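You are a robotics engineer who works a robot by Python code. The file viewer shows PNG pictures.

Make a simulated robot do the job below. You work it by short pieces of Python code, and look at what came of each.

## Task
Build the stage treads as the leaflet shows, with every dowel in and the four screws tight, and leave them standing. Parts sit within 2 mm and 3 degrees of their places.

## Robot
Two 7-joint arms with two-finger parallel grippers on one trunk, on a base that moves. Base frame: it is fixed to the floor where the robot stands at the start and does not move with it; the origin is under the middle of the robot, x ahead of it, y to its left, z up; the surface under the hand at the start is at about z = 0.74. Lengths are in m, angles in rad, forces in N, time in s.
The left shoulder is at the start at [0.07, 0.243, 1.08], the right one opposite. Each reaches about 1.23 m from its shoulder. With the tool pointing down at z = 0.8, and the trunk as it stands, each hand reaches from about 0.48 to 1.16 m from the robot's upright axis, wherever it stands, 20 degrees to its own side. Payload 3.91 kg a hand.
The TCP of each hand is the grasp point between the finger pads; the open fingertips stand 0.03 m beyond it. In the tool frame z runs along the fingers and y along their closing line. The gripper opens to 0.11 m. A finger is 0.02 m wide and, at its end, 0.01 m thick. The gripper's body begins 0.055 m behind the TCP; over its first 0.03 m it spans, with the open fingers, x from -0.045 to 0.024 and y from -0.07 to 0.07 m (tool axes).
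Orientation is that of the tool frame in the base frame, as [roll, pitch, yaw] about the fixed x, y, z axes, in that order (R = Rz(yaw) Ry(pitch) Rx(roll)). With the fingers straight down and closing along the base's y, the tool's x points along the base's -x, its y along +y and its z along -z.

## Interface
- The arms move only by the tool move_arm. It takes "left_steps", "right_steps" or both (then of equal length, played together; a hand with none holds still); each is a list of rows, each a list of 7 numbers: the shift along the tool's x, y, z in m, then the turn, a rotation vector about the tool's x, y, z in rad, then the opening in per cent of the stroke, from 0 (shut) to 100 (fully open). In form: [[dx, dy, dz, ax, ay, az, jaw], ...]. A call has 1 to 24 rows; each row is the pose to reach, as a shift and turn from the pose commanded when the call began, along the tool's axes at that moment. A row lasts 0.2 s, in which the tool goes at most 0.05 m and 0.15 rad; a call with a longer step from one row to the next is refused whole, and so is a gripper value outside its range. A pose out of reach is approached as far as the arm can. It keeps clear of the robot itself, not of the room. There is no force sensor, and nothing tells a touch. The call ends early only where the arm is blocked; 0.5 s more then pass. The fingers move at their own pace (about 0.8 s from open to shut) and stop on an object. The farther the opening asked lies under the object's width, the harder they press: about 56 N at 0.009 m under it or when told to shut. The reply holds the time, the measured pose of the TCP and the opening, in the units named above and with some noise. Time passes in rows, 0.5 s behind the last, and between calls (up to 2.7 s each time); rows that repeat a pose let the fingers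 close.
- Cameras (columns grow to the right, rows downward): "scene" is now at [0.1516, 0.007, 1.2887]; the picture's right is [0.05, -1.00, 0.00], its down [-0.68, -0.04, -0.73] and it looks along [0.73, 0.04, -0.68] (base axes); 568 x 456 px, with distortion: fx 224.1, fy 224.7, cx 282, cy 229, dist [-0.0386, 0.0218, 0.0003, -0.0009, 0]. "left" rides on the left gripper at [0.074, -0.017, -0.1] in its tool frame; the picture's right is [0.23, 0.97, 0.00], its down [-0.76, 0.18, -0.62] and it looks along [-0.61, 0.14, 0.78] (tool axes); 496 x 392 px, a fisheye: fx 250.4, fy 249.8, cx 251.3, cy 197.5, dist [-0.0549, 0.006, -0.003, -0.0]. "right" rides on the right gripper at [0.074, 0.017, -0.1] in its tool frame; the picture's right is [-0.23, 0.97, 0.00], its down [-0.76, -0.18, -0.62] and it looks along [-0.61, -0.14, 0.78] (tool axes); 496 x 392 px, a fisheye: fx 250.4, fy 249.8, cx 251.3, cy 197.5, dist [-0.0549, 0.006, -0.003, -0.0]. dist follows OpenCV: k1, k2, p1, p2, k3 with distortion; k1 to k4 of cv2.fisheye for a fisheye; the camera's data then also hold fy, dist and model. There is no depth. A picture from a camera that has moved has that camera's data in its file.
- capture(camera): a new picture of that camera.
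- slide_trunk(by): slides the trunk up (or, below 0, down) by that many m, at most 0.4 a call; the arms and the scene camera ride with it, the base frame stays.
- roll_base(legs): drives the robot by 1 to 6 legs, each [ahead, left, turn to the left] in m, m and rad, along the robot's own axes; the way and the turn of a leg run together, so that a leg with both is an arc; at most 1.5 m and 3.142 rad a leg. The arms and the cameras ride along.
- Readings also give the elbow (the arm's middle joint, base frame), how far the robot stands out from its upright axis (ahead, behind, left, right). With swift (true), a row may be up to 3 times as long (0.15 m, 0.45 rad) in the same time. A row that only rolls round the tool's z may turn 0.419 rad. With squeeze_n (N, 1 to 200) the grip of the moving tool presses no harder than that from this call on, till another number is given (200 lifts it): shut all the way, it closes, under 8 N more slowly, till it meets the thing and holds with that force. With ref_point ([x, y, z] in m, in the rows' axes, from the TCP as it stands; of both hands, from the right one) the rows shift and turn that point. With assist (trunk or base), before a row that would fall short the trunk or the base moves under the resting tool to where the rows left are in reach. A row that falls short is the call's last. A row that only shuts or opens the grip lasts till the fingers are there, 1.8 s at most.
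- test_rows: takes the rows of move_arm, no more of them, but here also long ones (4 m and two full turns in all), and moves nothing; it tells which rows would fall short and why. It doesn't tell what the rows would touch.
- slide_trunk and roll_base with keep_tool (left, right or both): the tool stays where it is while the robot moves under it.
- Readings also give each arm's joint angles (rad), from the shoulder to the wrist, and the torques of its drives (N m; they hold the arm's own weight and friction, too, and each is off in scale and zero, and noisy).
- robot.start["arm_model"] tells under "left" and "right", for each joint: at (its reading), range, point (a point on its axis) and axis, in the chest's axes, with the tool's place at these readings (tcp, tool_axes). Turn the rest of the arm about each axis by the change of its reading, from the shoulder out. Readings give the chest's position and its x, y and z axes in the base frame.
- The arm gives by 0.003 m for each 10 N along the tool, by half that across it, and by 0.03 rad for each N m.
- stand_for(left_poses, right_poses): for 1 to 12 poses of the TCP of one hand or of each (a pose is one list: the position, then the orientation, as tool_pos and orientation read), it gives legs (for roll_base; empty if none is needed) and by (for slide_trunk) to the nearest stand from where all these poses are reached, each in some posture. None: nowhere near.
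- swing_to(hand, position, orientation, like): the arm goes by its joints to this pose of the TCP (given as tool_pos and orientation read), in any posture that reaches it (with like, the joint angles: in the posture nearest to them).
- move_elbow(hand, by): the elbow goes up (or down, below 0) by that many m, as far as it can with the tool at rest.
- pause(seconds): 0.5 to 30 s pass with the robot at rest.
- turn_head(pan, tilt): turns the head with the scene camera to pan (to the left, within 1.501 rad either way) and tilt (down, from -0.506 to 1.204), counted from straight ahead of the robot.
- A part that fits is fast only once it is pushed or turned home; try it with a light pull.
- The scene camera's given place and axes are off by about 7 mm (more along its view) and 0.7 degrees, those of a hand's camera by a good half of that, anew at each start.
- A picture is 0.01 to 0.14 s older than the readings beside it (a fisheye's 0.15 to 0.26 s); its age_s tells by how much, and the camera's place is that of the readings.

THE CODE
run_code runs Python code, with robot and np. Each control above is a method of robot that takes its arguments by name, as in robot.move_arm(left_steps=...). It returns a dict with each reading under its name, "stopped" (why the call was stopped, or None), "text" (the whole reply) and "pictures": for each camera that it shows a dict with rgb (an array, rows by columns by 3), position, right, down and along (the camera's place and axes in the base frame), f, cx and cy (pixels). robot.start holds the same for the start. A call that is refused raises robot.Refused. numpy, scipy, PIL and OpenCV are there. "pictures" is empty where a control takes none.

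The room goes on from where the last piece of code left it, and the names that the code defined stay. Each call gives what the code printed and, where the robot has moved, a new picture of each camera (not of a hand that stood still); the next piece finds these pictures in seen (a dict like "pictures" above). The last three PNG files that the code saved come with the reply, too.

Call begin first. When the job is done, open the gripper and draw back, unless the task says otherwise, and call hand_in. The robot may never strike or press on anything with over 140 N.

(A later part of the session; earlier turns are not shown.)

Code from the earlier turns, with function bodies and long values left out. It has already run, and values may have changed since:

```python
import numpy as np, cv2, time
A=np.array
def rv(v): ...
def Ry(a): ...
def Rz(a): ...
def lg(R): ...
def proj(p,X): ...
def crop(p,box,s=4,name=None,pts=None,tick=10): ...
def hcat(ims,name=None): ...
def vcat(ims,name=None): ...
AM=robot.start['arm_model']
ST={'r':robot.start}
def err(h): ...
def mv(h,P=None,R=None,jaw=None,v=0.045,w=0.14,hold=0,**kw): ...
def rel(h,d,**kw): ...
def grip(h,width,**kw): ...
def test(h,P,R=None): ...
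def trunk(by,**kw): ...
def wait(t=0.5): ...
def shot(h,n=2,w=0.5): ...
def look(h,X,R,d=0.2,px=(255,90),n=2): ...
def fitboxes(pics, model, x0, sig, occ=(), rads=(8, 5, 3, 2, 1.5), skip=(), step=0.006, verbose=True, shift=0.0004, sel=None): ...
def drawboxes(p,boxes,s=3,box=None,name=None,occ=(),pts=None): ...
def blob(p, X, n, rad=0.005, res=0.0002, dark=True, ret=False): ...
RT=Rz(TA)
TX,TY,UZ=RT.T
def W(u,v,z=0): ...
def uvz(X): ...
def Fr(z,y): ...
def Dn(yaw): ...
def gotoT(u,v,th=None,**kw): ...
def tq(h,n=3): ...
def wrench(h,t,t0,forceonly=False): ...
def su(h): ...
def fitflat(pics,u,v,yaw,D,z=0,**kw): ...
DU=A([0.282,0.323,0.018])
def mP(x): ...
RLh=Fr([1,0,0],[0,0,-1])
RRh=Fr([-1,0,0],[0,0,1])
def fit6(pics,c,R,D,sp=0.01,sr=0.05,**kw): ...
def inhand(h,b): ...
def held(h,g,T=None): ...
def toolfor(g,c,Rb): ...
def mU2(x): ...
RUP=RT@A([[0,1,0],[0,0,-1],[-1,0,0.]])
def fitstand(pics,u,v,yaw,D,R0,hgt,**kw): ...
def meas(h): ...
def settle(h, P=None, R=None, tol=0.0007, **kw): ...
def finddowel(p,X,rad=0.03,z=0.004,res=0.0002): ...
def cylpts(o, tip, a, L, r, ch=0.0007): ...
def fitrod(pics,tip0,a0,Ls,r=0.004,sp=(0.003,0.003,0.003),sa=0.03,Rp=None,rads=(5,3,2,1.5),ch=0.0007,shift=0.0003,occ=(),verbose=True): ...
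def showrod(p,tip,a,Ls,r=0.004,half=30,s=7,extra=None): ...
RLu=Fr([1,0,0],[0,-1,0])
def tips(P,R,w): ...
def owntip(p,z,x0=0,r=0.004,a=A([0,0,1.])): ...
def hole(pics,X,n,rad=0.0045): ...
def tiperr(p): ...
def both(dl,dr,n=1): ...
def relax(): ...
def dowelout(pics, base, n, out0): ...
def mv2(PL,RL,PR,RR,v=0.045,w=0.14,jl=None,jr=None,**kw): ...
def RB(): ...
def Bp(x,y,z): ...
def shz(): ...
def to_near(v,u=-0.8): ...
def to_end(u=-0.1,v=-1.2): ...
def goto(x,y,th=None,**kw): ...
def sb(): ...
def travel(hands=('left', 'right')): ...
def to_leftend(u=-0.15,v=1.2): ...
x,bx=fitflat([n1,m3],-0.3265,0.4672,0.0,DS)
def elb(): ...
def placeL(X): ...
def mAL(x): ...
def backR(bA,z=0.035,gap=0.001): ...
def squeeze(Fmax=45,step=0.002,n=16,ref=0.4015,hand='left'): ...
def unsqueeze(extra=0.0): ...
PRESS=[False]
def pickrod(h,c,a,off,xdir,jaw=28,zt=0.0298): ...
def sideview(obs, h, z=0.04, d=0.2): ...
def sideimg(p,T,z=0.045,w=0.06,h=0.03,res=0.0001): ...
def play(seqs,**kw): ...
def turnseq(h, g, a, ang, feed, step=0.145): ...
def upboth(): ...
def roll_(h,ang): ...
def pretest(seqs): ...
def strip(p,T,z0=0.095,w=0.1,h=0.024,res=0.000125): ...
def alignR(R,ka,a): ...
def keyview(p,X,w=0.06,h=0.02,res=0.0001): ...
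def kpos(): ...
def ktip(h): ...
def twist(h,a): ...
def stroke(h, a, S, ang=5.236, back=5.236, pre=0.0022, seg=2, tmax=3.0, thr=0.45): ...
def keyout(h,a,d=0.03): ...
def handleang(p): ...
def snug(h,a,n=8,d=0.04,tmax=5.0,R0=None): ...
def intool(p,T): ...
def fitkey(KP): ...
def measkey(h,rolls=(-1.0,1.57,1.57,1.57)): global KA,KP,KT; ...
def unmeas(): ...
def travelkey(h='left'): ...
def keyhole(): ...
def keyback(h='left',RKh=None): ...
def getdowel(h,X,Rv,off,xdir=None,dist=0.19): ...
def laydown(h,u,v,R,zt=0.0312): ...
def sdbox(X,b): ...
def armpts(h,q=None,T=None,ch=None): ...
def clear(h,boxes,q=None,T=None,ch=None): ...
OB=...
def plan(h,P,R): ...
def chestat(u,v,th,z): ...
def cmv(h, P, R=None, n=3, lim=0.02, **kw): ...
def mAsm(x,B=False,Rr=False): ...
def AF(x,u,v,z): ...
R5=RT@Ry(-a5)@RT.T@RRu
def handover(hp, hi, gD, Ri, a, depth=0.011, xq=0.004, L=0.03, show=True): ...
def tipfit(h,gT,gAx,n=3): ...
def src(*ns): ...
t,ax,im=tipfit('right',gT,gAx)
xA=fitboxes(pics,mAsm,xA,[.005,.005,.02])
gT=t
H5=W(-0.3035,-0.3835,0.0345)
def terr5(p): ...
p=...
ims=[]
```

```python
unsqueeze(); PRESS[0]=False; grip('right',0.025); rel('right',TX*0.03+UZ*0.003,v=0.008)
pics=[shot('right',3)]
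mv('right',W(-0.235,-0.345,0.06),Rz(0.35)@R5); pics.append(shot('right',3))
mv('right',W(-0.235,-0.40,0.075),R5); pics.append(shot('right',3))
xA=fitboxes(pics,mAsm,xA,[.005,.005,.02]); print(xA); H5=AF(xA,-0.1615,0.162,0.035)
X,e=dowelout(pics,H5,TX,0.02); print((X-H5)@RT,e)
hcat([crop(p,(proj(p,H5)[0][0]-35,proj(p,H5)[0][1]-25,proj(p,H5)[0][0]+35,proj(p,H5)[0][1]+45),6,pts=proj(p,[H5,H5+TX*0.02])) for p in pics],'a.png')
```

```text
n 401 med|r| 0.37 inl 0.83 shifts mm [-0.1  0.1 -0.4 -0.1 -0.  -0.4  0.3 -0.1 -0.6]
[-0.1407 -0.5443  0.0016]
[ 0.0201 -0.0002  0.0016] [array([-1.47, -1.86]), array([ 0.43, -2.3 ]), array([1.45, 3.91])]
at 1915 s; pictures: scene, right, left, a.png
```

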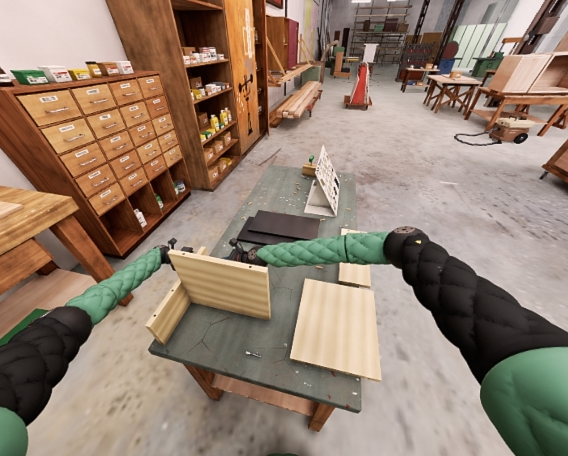

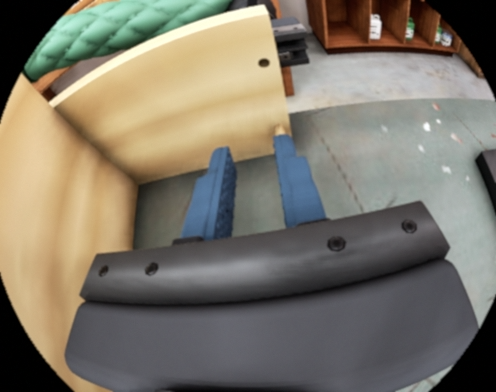

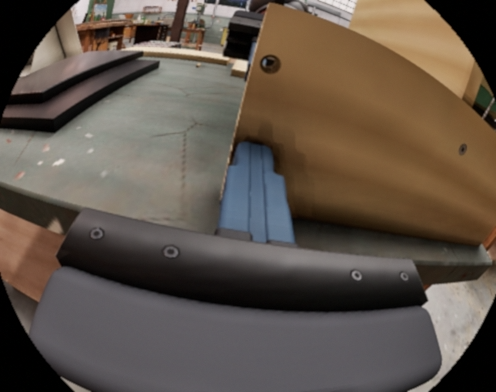

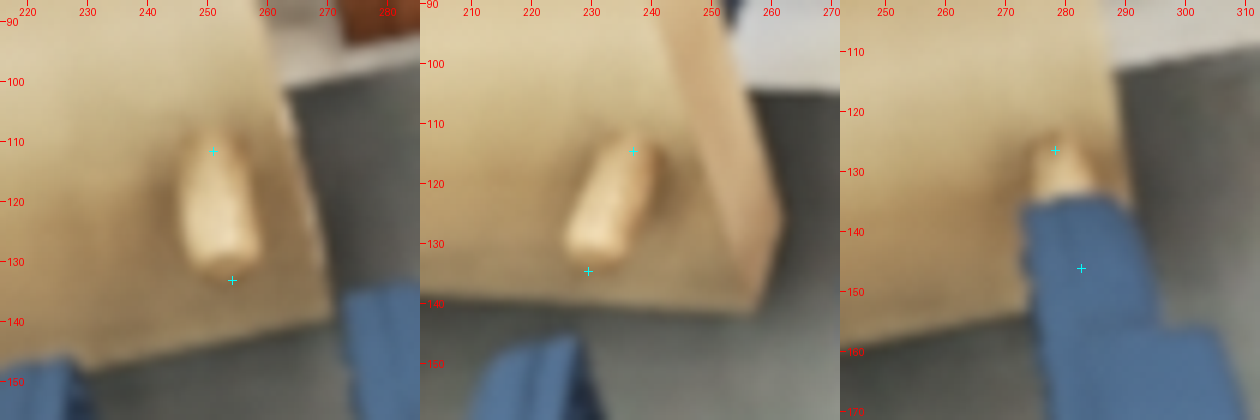

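```python
import linecache
fn=inhand.__code__.co_filename; print(fn)
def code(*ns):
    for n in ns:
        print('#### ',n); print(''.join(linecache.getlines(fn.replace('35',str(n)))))
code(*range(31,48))
```

```text
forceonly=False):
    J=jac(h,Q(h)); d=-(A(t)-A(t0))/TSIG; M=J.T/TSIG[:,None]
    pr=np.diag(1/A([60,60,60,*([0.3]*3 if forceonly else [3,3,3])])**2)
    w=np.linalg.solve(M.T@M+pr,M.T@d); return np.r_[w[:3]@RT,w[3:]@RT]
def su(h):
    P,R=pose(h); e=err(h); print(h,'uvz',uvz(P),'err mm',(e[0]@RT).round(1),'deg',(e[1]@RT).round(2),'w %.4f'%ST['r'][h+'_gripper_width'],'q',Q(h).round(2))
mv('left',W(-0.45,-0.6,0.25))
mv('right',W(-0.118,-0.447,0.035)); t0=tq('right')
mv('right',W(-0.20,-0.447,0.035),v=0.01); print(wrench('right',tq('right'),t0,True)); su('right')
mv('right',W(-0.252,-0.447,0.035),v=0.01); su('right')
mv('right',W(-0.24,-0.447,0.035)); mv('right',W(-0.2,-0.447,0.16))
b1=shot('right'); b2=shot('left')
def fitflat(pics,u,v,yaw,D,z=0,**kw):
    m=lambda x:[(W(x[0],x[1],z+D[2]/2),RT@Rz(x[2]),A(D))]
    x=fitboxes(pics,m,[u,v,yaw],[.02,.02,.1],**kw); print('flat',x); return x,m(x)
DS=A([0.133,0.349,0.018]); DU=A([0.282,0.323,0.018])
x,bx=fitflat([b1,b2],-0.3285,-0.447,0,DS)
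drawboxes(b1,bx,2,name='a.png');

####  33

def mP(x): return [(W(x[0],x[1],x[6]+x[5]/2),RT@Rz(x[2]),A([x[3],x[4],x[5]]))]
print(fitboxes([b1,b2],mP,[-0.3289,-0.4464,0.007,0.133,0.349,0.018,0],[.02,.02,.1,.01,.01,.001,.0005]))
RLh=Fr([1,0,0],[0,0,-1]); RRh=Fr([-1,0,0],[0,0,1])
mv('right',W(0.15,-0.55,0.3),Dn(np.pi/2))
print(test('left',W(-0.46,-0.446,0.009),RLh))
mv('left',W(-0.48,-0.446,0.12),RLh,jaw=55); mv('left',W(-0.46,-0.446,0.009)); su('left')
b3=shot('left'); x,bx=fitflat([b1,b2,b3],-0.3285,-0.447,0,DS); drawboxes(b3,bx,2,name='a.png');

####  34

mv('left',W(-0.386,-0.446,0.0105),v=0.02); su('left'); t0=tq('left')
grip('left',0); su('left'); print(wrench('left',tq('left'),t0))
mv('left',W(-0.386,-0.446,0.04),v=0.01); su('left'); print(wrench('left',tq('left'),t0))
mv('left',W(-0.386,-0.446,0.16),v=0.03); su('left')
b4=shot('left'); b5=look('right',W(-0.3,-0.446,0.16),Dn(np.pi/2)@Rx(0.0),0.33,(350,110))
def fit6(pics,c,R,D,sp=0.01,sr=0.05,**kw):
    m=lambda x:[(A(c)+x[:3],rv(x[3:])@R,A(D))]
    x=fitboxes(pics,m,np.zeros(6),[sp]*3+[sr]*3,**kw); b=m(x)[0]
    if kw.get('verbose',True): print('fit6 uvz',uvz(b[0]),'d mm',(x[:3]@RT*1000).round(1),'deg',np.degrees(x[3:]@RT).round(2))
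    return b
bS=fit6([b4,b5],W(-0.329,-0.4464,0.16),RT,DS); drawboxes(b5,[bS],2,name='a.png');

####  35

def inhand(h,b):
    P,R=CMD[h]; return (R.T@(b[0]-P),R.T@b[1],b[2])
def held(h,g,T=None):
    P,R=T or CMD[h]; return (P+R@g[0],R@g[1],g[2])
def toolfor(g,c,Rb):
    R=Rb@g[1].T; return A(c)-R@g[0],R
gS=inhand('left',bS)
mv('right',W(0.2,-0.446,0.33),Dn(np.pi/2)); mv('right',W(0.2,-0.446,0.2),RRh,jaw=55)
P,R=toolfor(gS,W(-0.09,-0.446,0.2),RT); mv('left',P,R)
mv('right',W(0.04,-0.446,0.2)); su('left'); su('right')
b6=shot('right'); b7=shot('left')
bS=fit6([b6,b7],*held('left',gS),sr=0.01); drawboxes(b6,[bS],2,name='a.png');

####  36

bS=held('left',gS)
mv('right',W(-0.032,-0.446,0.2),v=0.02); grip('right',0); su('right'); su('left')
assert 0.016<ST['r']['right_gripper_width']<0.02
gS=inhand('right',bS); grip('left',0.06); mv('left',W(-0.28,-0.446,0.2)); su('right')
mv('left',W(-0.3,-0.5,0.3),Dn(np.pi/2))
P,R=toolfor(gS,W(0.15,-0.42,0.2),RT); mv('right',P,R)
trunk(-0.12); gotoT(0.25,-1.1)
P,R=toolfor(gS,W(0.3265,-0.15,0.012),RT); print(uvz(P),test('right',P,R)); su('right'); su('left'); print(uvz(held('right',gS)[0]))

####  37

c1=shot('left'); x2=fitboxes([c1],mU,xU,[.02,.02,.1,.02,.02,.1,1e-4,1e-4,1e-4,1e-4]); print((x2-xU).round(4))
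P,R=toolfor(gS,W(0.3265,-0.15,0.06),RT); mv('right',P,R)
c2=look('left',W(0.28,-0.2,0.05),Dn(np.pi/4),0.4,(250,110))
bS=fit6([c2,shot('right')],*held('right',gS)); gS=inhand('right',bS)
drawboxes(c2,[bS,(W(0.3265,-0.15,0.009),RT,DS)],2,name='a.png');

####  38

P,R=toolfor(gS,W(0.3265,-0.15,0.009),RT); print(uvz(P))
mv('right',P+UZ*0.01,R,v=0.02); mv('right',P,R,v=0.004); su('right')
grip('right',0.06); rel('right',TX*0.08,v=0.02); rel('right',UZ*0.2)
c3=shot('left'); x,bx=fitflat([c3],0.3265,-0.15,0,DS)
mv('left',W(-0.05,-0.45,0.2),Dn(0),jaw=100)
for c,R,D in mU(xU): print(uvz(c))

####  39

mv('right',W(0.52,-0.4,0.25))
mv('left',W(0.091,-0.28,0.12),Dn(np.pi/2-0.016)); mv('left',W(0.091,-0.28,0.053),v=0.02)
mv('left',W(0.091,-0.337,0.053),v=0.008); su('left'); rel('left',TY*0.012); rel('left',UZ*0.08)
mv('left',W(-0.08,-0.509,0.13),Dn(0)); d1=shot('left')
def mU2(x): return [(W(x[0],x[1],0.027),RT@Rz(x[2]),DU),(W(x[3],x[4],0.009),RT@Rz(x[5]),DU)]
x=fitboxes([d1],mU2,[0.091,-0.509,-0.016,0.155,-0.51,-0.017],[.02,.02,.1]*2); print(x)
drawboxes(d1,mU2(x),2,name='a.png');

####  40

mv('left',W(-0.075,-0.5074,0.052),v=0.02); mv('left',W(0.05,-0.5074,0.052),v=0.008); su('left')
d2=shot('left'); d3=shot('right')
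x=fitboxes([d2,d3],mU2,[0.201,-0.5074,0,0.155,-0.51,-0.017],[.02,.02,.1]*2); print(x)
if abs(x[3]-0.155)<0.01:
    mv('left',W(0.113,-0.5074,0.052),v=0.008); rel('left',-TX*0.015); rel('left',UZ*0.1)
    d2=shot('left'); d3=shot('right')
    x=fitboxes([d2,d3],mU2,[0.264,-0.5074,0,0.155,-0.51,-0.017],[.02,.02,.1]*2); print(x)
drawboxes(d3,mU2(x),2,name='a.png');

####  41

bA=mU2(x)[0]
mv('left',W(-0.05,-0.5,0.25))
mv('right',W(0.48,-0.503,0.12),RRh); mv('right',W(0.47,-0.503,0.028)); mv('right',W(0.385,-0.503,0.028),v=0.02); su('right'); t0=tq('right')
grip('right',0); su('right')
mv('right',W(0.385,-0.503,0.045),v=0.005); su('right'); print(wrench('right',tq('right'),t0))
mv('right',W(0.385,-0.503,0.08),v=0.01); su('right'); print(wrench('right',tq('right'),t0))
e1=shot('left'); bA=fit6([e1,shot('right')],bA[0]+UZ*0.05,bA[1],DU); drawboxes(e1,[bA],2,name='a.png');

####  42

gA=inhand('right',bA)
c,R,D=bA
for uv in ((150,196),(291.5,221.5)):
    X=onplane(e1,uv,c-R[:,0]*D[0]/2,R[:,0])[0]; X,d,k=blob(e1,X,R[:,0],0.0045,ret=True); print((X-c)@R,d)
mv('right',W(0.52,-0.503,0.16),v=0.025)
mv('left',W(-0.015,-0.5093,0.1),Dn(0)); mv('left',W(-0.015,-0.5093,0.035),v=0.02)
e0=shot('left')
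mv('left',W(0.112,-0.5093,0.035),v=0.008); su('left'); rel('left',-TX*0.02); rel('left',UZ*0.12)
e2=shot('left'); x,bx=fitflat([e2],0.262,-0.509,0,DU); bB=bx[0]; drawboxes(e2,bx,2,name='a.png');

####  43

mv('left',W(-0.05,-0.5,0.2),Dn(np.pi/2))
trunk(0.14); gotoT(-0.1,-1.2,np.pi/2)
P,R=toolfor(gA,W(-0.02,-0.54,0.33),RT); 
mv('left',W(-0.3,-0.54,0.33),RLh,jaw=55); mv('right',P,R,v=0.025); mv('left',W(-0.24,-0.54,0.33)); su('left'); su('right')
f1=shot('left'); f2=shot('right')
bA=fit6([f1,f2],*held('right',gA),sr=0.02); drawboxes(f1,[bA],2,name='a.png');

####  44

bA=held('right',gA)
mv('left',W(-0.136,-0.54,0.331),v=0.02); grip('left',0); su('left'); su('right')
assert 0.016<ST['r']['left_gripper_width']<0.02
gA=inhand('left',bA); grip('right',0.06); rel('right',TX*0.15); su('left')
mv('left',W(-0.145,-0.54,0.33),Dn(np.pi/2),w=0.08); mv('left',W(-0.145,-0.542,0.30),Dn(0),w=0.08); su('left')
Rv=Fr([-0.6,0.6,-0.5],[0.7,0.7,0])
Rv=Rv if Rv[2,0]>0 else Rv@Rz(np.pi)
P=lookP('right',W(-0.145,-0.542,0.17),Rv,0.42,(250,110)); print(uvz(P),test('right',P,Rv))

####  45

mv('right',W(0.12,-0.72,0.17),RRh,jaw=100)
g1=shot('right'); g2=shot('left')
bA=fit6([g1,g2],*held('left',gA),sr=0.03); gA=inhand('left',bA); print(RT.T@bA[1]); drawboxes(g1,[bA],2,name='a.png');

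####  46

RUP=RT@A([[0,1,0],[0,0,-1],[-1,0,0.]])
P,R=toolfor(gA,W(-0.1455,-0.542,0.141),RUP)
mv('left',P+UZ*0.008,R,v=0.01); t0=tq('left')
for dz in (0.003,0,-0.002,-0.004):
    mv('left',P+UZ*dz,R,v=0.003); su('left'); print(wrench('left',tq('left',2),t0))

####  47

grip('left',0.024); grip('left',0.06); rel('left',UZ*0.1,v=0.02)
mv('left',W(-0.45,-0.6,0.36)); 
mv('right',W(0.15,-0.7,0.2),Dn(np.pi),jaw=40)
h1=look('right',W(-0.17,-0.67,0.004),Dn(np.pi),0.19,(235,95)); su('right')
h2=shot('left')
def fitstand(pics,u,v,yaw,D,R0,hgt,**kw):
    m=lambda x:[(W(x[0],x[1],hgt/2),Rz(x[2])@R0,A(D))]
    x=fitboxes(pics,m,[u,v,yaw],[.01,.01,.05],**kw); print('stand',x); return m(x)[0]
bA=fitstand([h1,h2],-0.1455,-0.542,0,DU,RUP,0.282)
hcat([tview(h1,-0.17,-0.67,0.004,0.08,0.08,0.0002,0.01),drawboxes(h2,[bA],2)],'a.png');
at 1915 s; pictures: none, as the robot has not moved
```

```python
mv('left',W(-0.40,-0.39,0.06),v=0.02); mv('left',W(-0.46,-0.48,0.25))
cmv('right',W(-0.08,-0.385,0.14)); cmv('right',W(0.1,-0.385,0.22))
mv('left',W(-0.42,-0.6,0.4),Dn(np.pi/2),jaw=100)
mv('right',W(0.3,-0.5,0.3),Dn(np.pi),jaw=55)
sb(); elb()
pB=[shot('right')]
mv('right',W(0.42,-0.5,0.22),R5); pB.append(shot('right'))
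x,bx=fitflat(pB,0.260,-0.506,0,DU); bB=bx[0]; drawboxes(pB[1],bx,2,name='a.png');
```

```text
right clear {} q [ 1.31  0.52 -1.87  1.68  2.31 -0.09  2.06]
right clear {} q [ 1.35  0.88 -1.82  1.92  2.35 -0.24  1.98]
Traceback (most recent call last):
  File "code141", line 4, in <module>
    mv('right',W(0.3,-0.5,0.3),Dn(np.pi),jaw=55)
    ~~^^^^^^^^^^^^^^^^^^^^^^^^^^^^^^^^^^^^^^^^^^
  File "code87", line 13, in play
    pretest(seqs); r=_play0(seqs,**kw)
    ~~~~~~~^^^^^^
  File "code96", line 14, in pretest
    if 'short' in t: raise RuntimeError(t)
                     ^^^^^^^^^^^^^^^^^^^^^
RuntimeError: right hand would fall short: row 5, 6, 7, 8, 9, 10, 11, 12 (row 5: joint 3, 5 at its end (1 is at the shoulder); short by 0.006 m and 0.07 rad; another posture of the arm reaches the last pose; with assist the robot looks for a place from which the rows are in reach)
at 1929 s; pictures: scene, right, left
```

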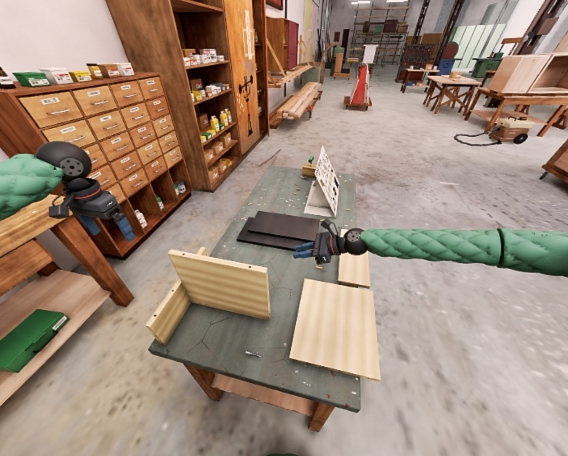

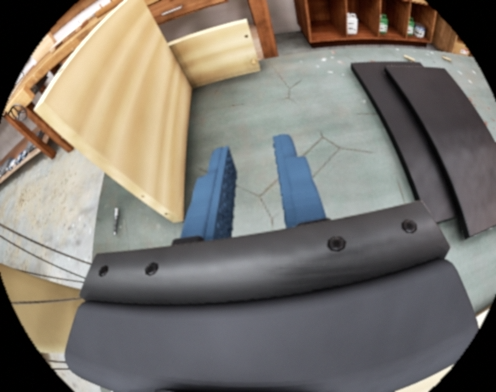

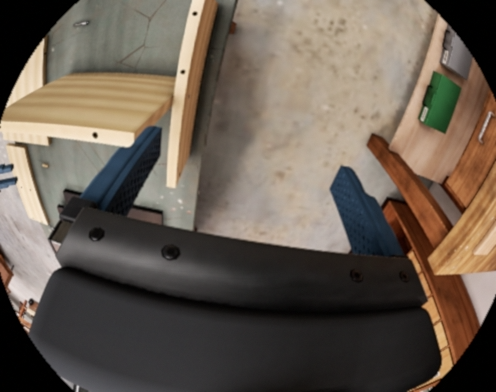

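```python
su('right'); print(AM['right']['range'])
mv('right',W(0.25,-0.42,0.32),RRh,jaw=55); su('right'); elb()
gotoT(0.25,-1.13,np.pi/2); sb(); su('left'); su('right'); elb()
print(test('right',W(0.47,-0.5,0.12),RRh)); print(test('right',W(0.385,-0.506,0.0105),RRh))
```

```text
right uvz [ 0.1013 -0.3841  0.2197] err mm [ 1.3  0.9 -0.3] deg [-0.34  0.19  0.19] w 0.0249 q [ 1.35  0.88 -1.82  1.92  2.35 -0.24  1.98]
[[-1.15192, 2.96706], [-0.40143, 2.56563], [-2.56563, 2.56563], [0.03491, 2.51327], [-2.86234, 2.86234], [-2.00713, 2.00713], [-3.00197, 3.00197]]
right uvz [ 0.2508 -0.4184  0.3197] err mm [ 0.8  1.6 -0.3] deg [-0.17 -0.01  0.13] w 0.0611 q [ 0.35  1.02 -0.59  2.05  2.49 -0.63  0.14]
elbows [-0.59 -1.07  0.5 ] [ 0.83 -0.74  0.3 ] [0.689, 0.27, 0.854, 0.79]
base uv [ 0.247 -1.13 ] th 1.560 shz 1.310
left uvz [-0.233  -0.4975  0.399 ] err mm [0. 0. 0.] deg [0. 0. 0.] w 0.1100 q [ 0.94  1.33 -0.81  2.06  1.51 -1.76  0.44]
right uvz [ 0.4588 -0.4835  0.3189] err mm [0. 0. 0.] deg [0. 0. 0.] w 0.0611 q [ 0.35  1.02 -0.6   2.05  2.48 -0.63  0.14]
elbows [-0.51 -0.91  0.5 ] [ 0.94 -0.94  0.3 ] [0.688, 0.27, 0.854, 0.79]
every row is in reach
every row is in reach
at 1935 s; pictures: scene, right, left
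```

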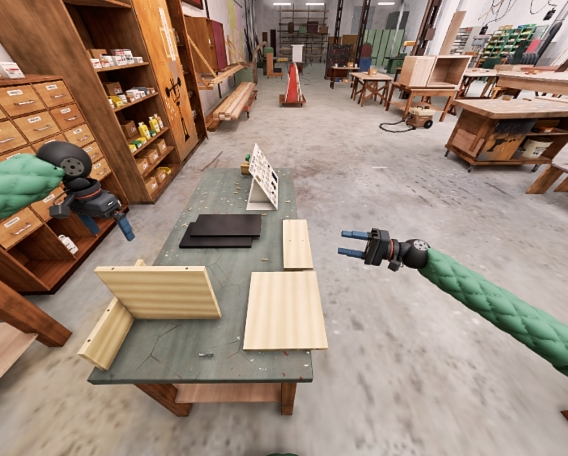

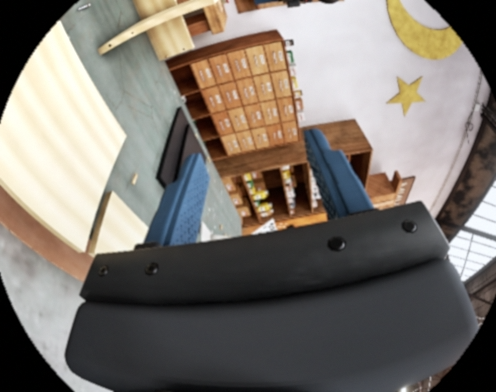

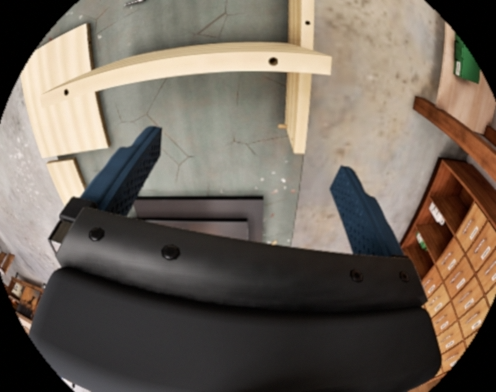

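```python
mv('right',W(0.49,-0.506,0.12),RRh); r1=shot('right')
mv('right',W(0.47,-0.506,0.0105)); r2=shot('right')
l1=look('left',W(0.2,-0.5,0.01),Dn(0),0.42,(250,90))
x,bx=fitflat([r1,r2,l1],0.260,-0.506,0,DU); bB=bx[0]
c,R,D=bB
vcat([drawboxes(l1,bx,2,pts=A([c-R[:,0]*0.141+R[:,1]*s*0.109 for s in (-1,1)])),drawboxes(r2,bx,2)],'a.png'); su('left')
```

```text
n 536 med|r| 0.24 inl 0.82 shifts mm [ 0.5  0.2 -0.   0.1  0.  -0.1 -0.5 -0.2  0.1]
flat [ 0.2611 -0.5063  0.0079]
left uvz [ 0.177  -0.5029  0.3168] err mm [ 0.2  0.2 -0.1] deg [0.09 0.17 0.06] w 0.1100 q [ 1.2   0.68 -1.27  2.12  1.34 -1.77 -0.18]
at 1942 s; pictures: scene, right, left, a.png
```

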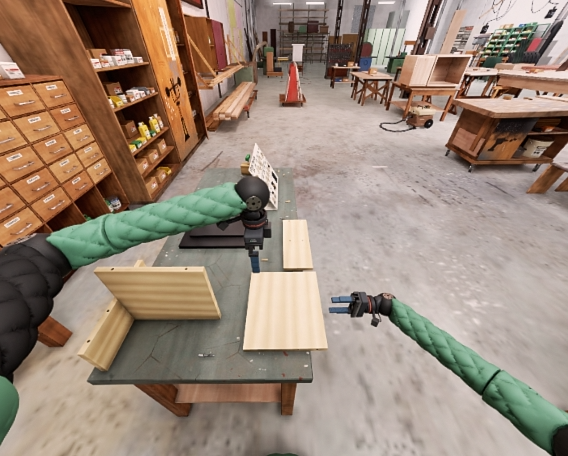

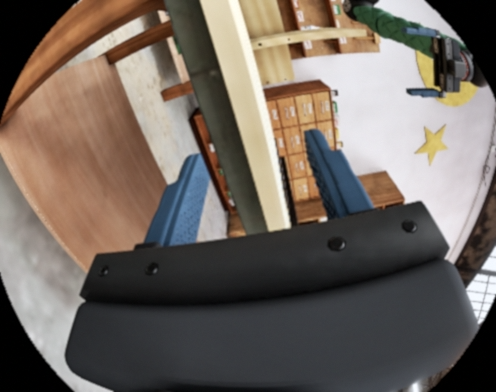

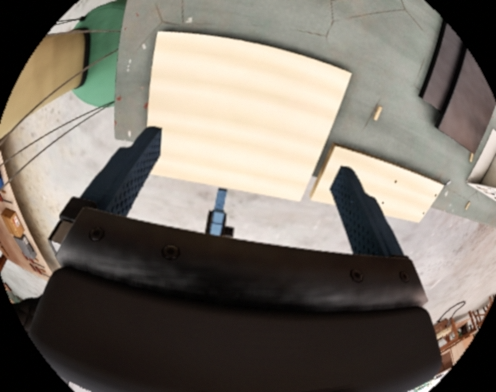

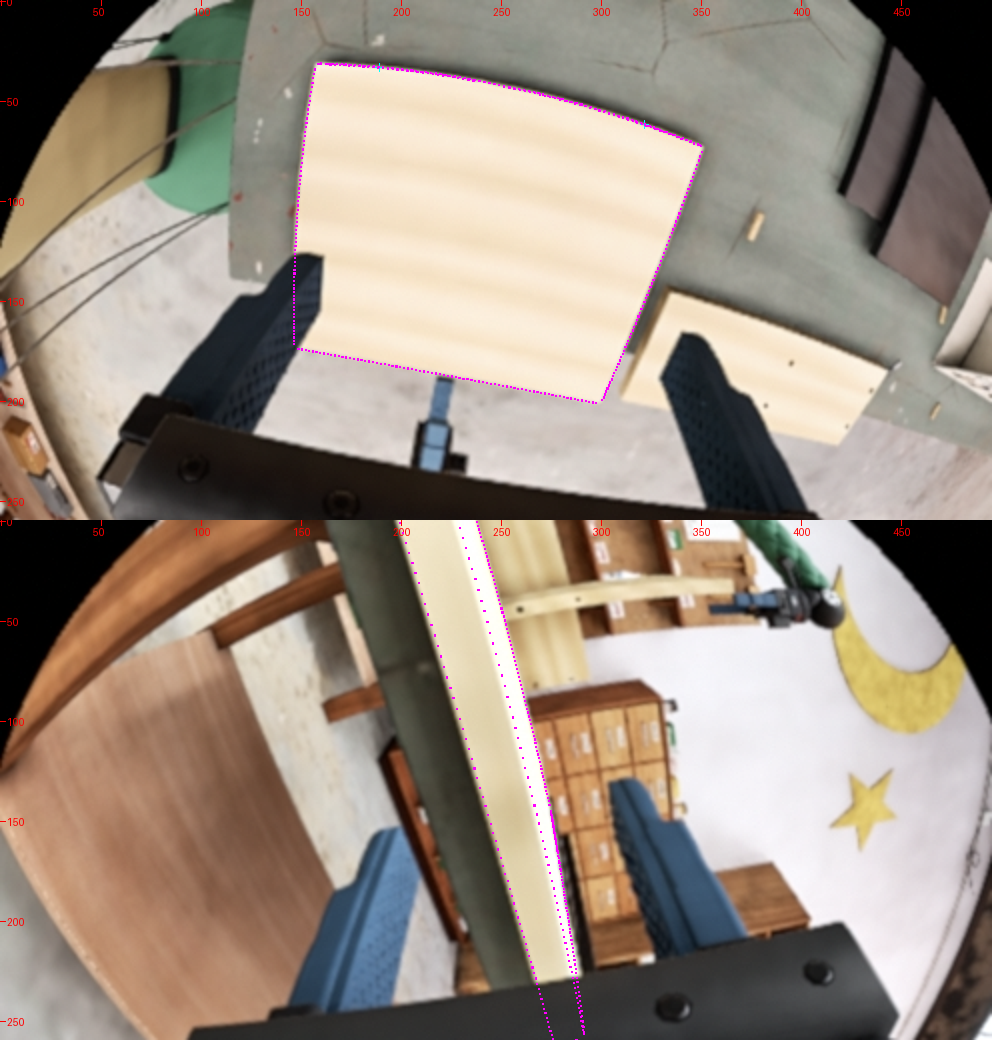

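```python
mv('left',W(-0.1,-0.56,0.42),Dn(np.pi/2),jaw=55)
Rg=Rz(0.008)@RRh
settle('right',W(0.44,-0.505,0.0105),Rg); mv('right',W(0.386,-0.5053,0.0105),v=0.02); su('right')
grip('right',0); su('right'); assert 0.016<ST['r']['right_gripper_width']<0.02
rel('right',UZ*0.02,v=0.005); rel('right',UZ*0.05,v=0.01); su('right')
e1=shot('right'); e2=shot('left')
bB=fit6([e1,e2],bB[0]+UZ*0.065,bB[1],DU,sr=0.04); gB=inhand('right',bB); print(gB)
vcat([drawboxes(e1,[bB],2),drawboxes(e2,[bB],2)],'a.png');
```

```text
right uvz [ 0.3865 -0.5048  0.0092] err mm [ 0.5  0.5 -1.3] deg [ 0.   -0.01 -0.04] w 0.0611 q [ 0.26  0.67 -0.74  1.56  2.39 -1.04 -0.27]
right uvz [ 0.3872 -0.5059  0.0089] err mm [ 1.2 -0.6 -1.6] deg [ 0.   -0.01 -0.04] w 0.0178 q [ 0.26  0.67 -0.74  1.56  2.39 -1.04 -0.27]
right uvz [ 0.3879 -0.5044  0.0797] err mm [ 1.9  0.9 -0.8] deg [-0.06 -0.18 -0.04] w 0.0179 q [ 0.3   0.75 -0.77  1.7   2.43 -0.96 -0.19]
n 245 med|r| 0.07 inl 0.98 shifts mm [-0.1 -0.  -0.1  0.1  0.   0.1]
fit6 uvz [ 0.2593 -0.5065  0.0794] d mm [-1.8 -0.2  5.4] deg [ 0.27 -0.04  0.01]
(array([ 0.0001, -0.0011,  0.1267]), array([[-0.    , -1.    ,  0.0047],
       [ 0.0007,  0.0047,  1.    ],
       [-1.    ,  0.    ,  0.0007]]), array([0.282, 0.323, 0.018]))
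at 1956 s; pictures: scene, right, left, a.png
```

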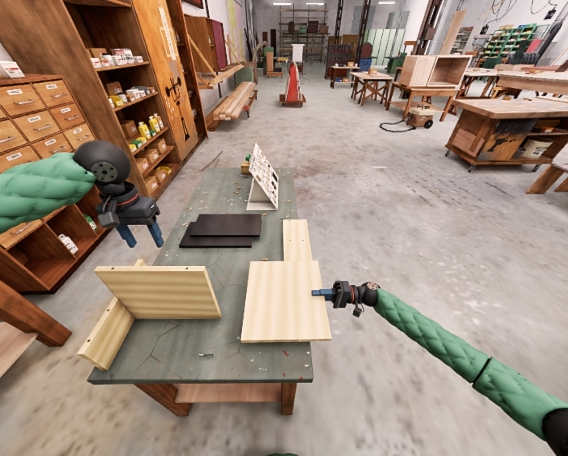

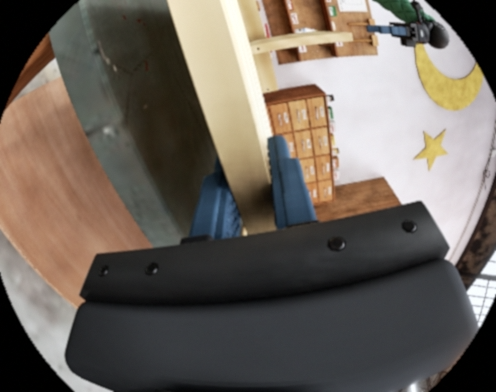

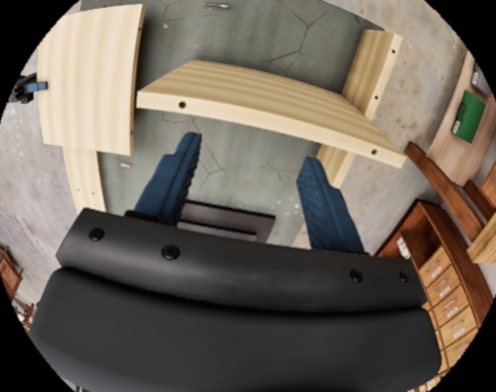

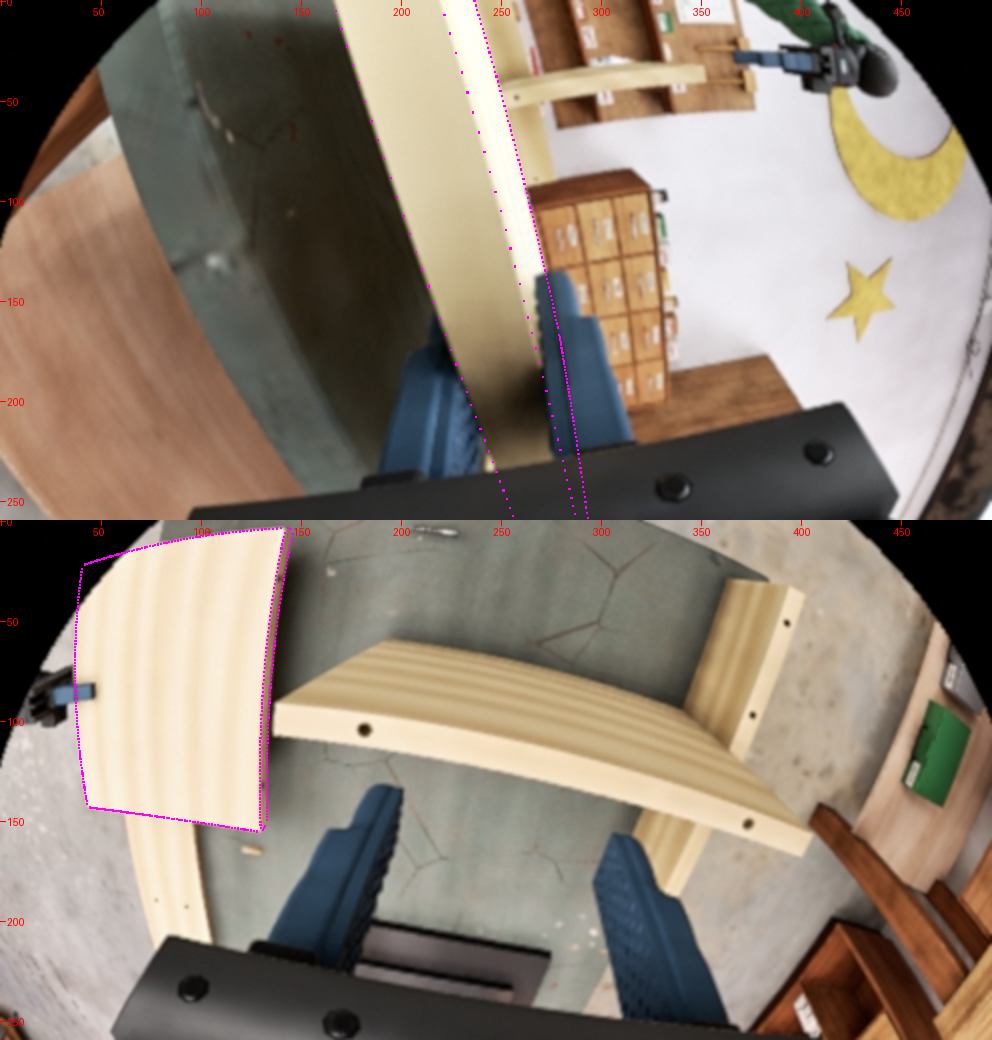

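```python
mv('left',W(-0.05,-0.46,0.45),RLh,jaw=55)
P,R=toolfor(gB,W(0.27,-0.46,0.42),RT); mv('right',P,R,v=0.025)
trunk(0.08,keep_tool='both')
settle('left',W(0.05,-0.46,0.42),RLh); su('left'); su('right'); elb()
f1=shot('left'); f2=shot('right')
bB=fit6([f1,f2],*held('right',gB),sr=0.02); c,R,D=bB
drawboxes(f1,[bB],2,name='a.png',pts=A([c-R[:,0]*0.141+R[:,1]*s*0.109 for s in (-1,1)]));
```

```text
left uvz [ 0.0486 -0.4605  0.4216] err mm [-1.4 -0.5  1.6] deg [-0.34  0.24 -0.21] w 0.0609 q [ 0.46  0.96 -0.59  1.95  2.49 -0.92  0.19]
right uvz [ 0.3983 -0.4579  0.4204] err mm [ 0.7 -0.2  0.1] deg [0. 0. 0.] w 0.0179 q [ 0.56  0.9  -0.73  1.95  2.47 -0.84  0.21]
elbows [-0.42 -0.88  0.37] [ 0.9  -0.85  0.37] [0.741, 0.27, 0.772, 0.749]
n 204 med|r| 0.19 inl 0.90 shifts mm [-0.   0.  -0.2  0.1  0.   0.2]
fit6 uvz [ 0.276  -0.4543  0.4202] d mm [5.  4.4 0.7] deg [-0.17 -0.38  0.8 ]
at 1970 s; pictures: scene, right, left, a.png
```

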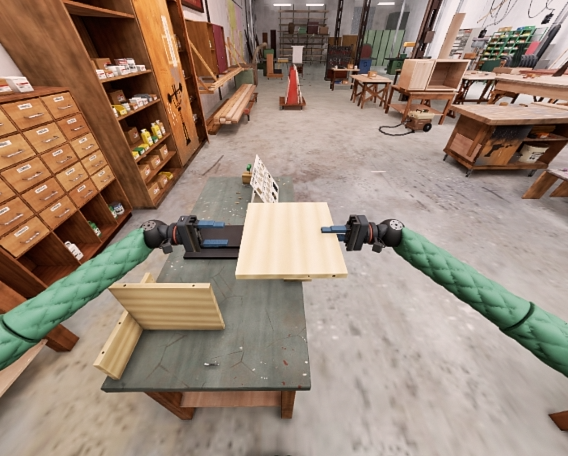

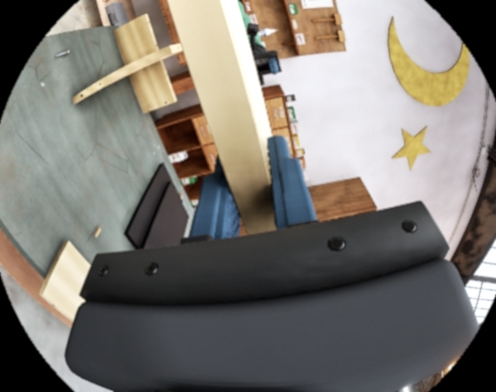

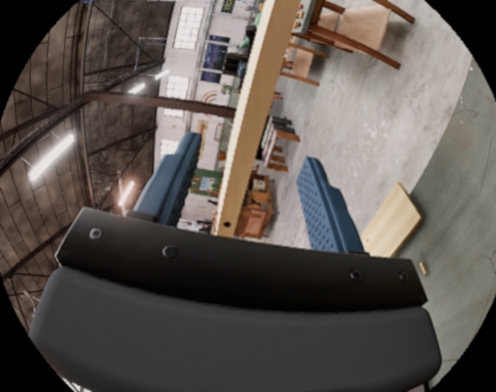

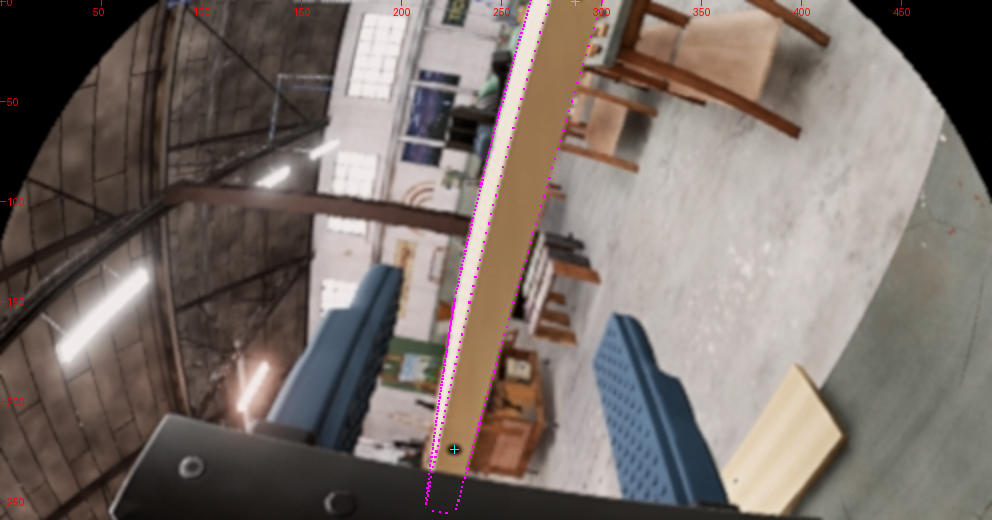

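```python
bB=held('right',gB); c=uvz(bB[0]); print(c)
mv('left',W(c[0]-0.116,c[1],c[2]+0.0005),v=0.02); grip('left',0); su('left'); su('right')
assert 0.016<ST['r']['left_gripper_width']<0.02
gB=inhand('left',bB); grip('right',0.06); rel('right',TX*0.15); su('left')
mv('right',W(0.6,-0.5,0.35))
mv('left',W(0.2,-0.42,0.38),Dn(np.pi/2),w=0.08,v=0.02); mv('left',W(0.2,-0.39,0.33),Dn(0),w=0.08,v=0.02); su('left'); elb()
```

```text
[ 0.2709 -0.4587  0.4194]
left uvz [ 0.1525 -0.4597  0.4201] err mm [-2.4 -1.   0.2] deg [-0.4  -0.04 -0.44] w 0.0182 q [ 0.55  0.83 -0.72  1.98  2.35 -0.78  0.3 ]
right uvz [ 0.4005 -0.4595  0.4199] err mm [ 2.8 -1.8 -0.4] deg [-0.06  0.11 -0.  ] w 0.0179 q [ 0.56  0.9  -0.73  1.95  2.47 -0.84  0.21]
left uvz [ 0.1541 -0.4596  0.4189] err mm [-0.8 -0.9 -1. ] deg [-0.4   2.36 -0.22] w 0.0182 q [ 0.58  0.85 -0.75  1.99  2.32 -0.78  0.33]
left uvz [ 0.1985 -0.3912  0.3239] err mm [-1.5 -1.2 -6.1] deg [-0.32  0.34 -0.11] w 0.0182 q [ 1.37  0.6  -1.56  1.82  1.38 -1.52 -0.33]
elbows [-0.26 -0.6   0.56] [ 0.95 -0.99  0.37] [0.797, 0.27, 0.59, 0.799]
at 1988 s; pictures: scene, right, left
```

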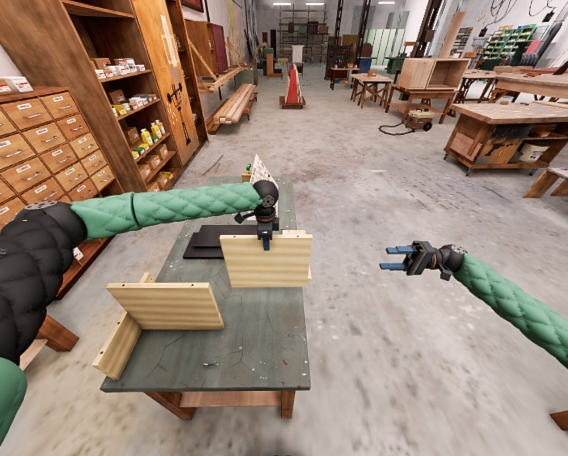

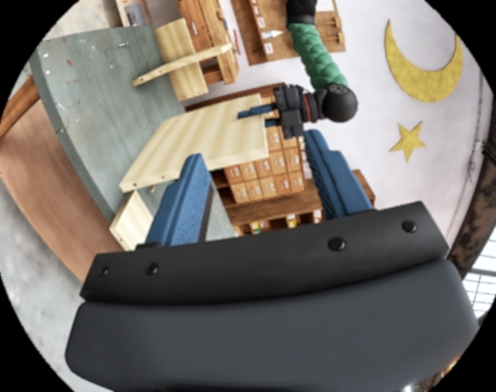

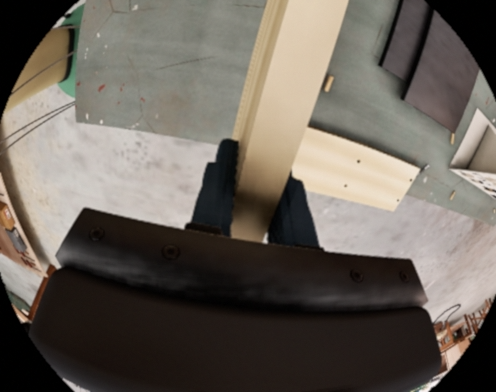

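```python
OB.pop('Bflat',None); OB['A'],OB['L']=mAsm(xA)
mv('right',W(0.52,-0.58,0.2),RRh,jaw=100); wait(); TL=meas('left'); g1=shot('right'); g2=shot('left')
b=fit6([g1,g2],*held('left',gB,TL),sr=0.03); gB=(TL[1].T@(b[0]-TL[0]),TL[1].T@b[1],DU); print(gB[0],RT.T@b[1]); drawboxes(g1,[b],2,name='a.png')
OB['B']=(AF(xA,0.04,0.162,0.141),RUP,DU)
for P,R in ((W(-0.12,-0.26,0.1),Rz(0.25)@R5),(W(-0.12,-0.27,0.1),Rz(0.3)@RRh@Ry(0.0)),(W(-0.05,-0.25,0.12),Rz(0.2)@R5)):
    plan('right',P,R)
```

```text
n 175 med|r| 0.09 inl 0.99 shifts mm [ 0.   0.1 -0.   0.  -0.1  0. ]
fit6 uvz [ 0.202  -0.3921  0.2052] d mm [ 3.9 -0.7 -2.7] deg [-0.1  -0.17  0.04]
[-0.0039 -0.0001  0.1187] [[ 0.0027  1.      0.0011]
 [-0.0082  0.0011 -1.    ]
 [-1.      0.0027  0.0082]]
q [ 1.03 -0.37 -1.12  0.06  2.11 -1.16  1.26] e 0.0387 {'upper': ('A', 0.224), 'fore': ('B', 0.047), 'wrist': ('T', 0.076), 'body': ('T', 0.035), 'cam': ('B', 0.118)}
q [ 0.84 -0.27 -0.83  0.36  2.15 -1.29 -0.38] e 0.0595 {'upper': ('A', 0.258), 'fore': ('B', 0.042), 'wrist': ('B', 0.041), 'body': ('table', 0.04), 'cam': ('B', -0.015)}
q [ 1.   -0.17 -1.23  0.47  2.15 -1.05  1.45] e 0.0000 {'upper': ('A', 0.298), 'fore': ('B', 0.087), 'wrist': ('B', 0.099), 'body': ('B', 0.06), 'cam': ('B', 0.128)}
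at 1991 s; pictures: scene, right, a.png
```

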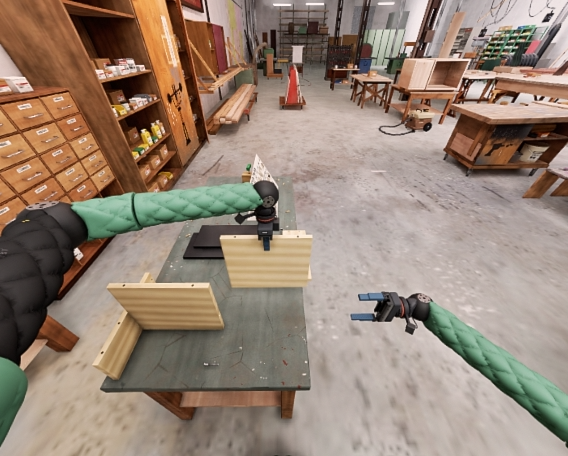

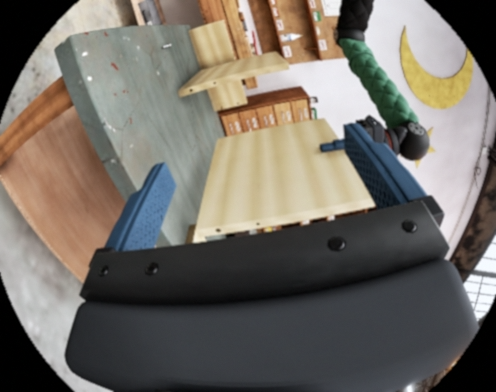

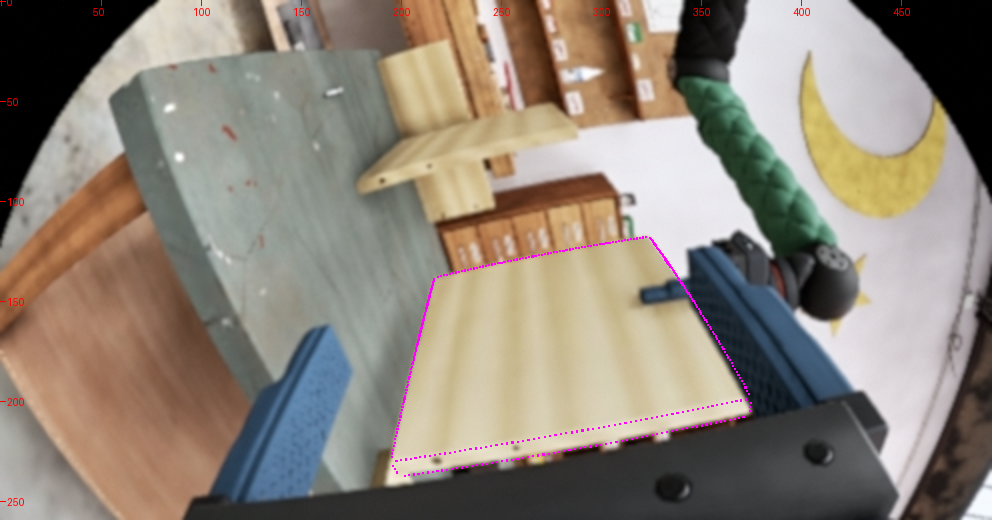

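```python
RBt=Rz(xA[2])@RUP
P,R=toolfor(gB,AF(xA,0.05,0.162,0.141+0.04),RBt); mv('left',P,R,v=0.02)
gotoT(0.2,-1.085,1.8,keep_tool='both'); trunk(1.31-shz(),keep_tool='both'); sb(); su('left'); su('right'); elb()
OB['B']=held('left',gB)
for P,R in ((W(-0.14,-0.26,0.1),Rz(0.25)@R5),(W(-0.17,-0.27,0.12),Rz(0.1)@R5),(W(-0.05,-0.25,0.12),Rz(0.2)@R5)):
    plan('right',P,R)
```

```text
base uv [ 0.201 -1.083] th 1.800 shz 1.309
left uvz [-0.0951 -0.3823  0.2944] err mm [0. 0. 0.] deg [0. 0. 0.] w 0.0182 q [ 1.43  0.71 -1.54  1.84  1.44 -1.56 -0.67]
right uvz [ 0.5229 -0.5815  0.2012] err mm [0. 0. 0.] deg [0. 0. 0.] w 0.1101 q [-0.84  1.1   0.31  2.07  2.76 -1.04 -0.39]
elbows [-0.46 -0.72  0.51] [ 0.93 -1.    0.39] [0.814, 0.27, 0.643, 0.825]
q [ 1.01  0.26 -1.35  1.08  2.19 -0.79  1.75] e 0.0000 {'upper': ('table', 0.235), 'fore': ('B', 0.058), 'wrist': ('T', 0.083), 'body': ('T', 0.047), 'cam': ('B', 0.121)}
q [ 1.11  0.28 -1.52  1.18  2.26 -0.52  1.89] e 0.0000 {'upper': ('table', 0.273), 'fore': ('B', 0.03), 'wrist': ('B', 0.068), 'body': ('B', 0.036), 'cam': ('B', 0.102)}
q [ 1.    0.43 -1.33  1.24  2.18 -0.76  1.81] e 0.0000 {'upper': ('table', 0.277), 'fore': ('B', 0.114), 'wrist': ('B', 0.099), 'body': ('B', 0.061), 'cam': ('B', 0.129)}
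at 2001 s; pictures: scene, left
```

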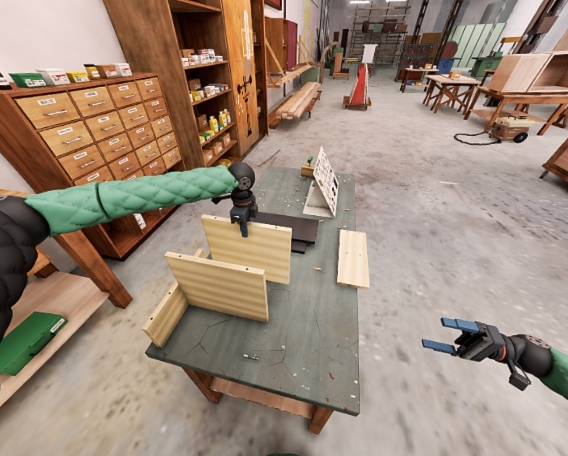

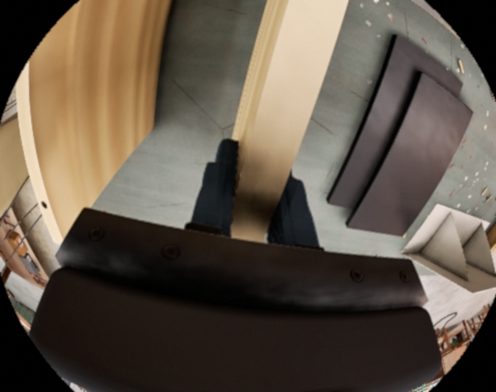

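```python
grip('right',0.0)
cmv('right',W(0.35,-0.3,0.2),Rz(0.25)@R5); cmv('right',W(0.05,-0.25,0.13)); cmv('right',W(-0.14,-0.255,0.1))
P,R=toolfor(gB,AF(xA,0.03,0.162,0.141+0.006),RBt); settle('left',P,R,v=0.01)
def measB(pics,xA,T):
    c,R,D=held('left',gB,T)
    m=lambda x: mAsm(x[:3])+[(c+x[3:6],rv(x[6:])@R,D)]
    x=fitboxes(pics,m,np.r_[xA,np.zeros(6)],[.004,.004,.02]+[.004]*3+[.01]*3); b=m(x)
    for z in (0.035,0.098):
        Xh=b[2][0]+b[2][1]@A([0.141-z,-0.1615,0]); print('hole z',z,'rel mm',((Xh-AF(x[:3],-0.1615,0.162,z))@RT*1000).round(1))
    print('xA',x[:3],'B d',(x[3:6]@RT*1000).round(1),'tilt deg',np.degrees(lg(b[2][1]@(Rz(x[2])@RUP).T)@RT).round(2)); return x[:3],b
wait(); TL=meas('left'); k1=shot('right',3); x,b=measB([k1,shot('left')],xA,TL); drawboxes(k1,b,3,box=(40,0,400,230),name='a.png');
```

```text
right clear {} q [ 0.55  0.97 -0.69  1.66  2.14 -1.19  1.76]
right clear {'body': ('B', 0.074)} q [ 0.76  0.5  -0.9   1.38  1.88 -1.05  1.88]
right clear {'fore': ('B', 0.049), 'wrist': ('T', 0.079), 'body': ('T', 0.045)} q [ 0.83  0.21 -0.97  1.12  1.78 -0.96  1.88]
n 226 med|r| 0.13 inl 0.93 shifts mm [-0.1  0.3 -0.2  0.  -0.3  0.2]
hole z 0.035 rel mm [25.5 -1.2  5.6]
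hole z 0.098 rel mm [25.9 -1.2  5.6]
xA [-0.1409 -0.5448 -0.0057] B d [-2.7  0.2 -1.3] tilt deg [-0.02  0.39  0.55]
at 2018 s; pictures: scene, right, left, a.png
```

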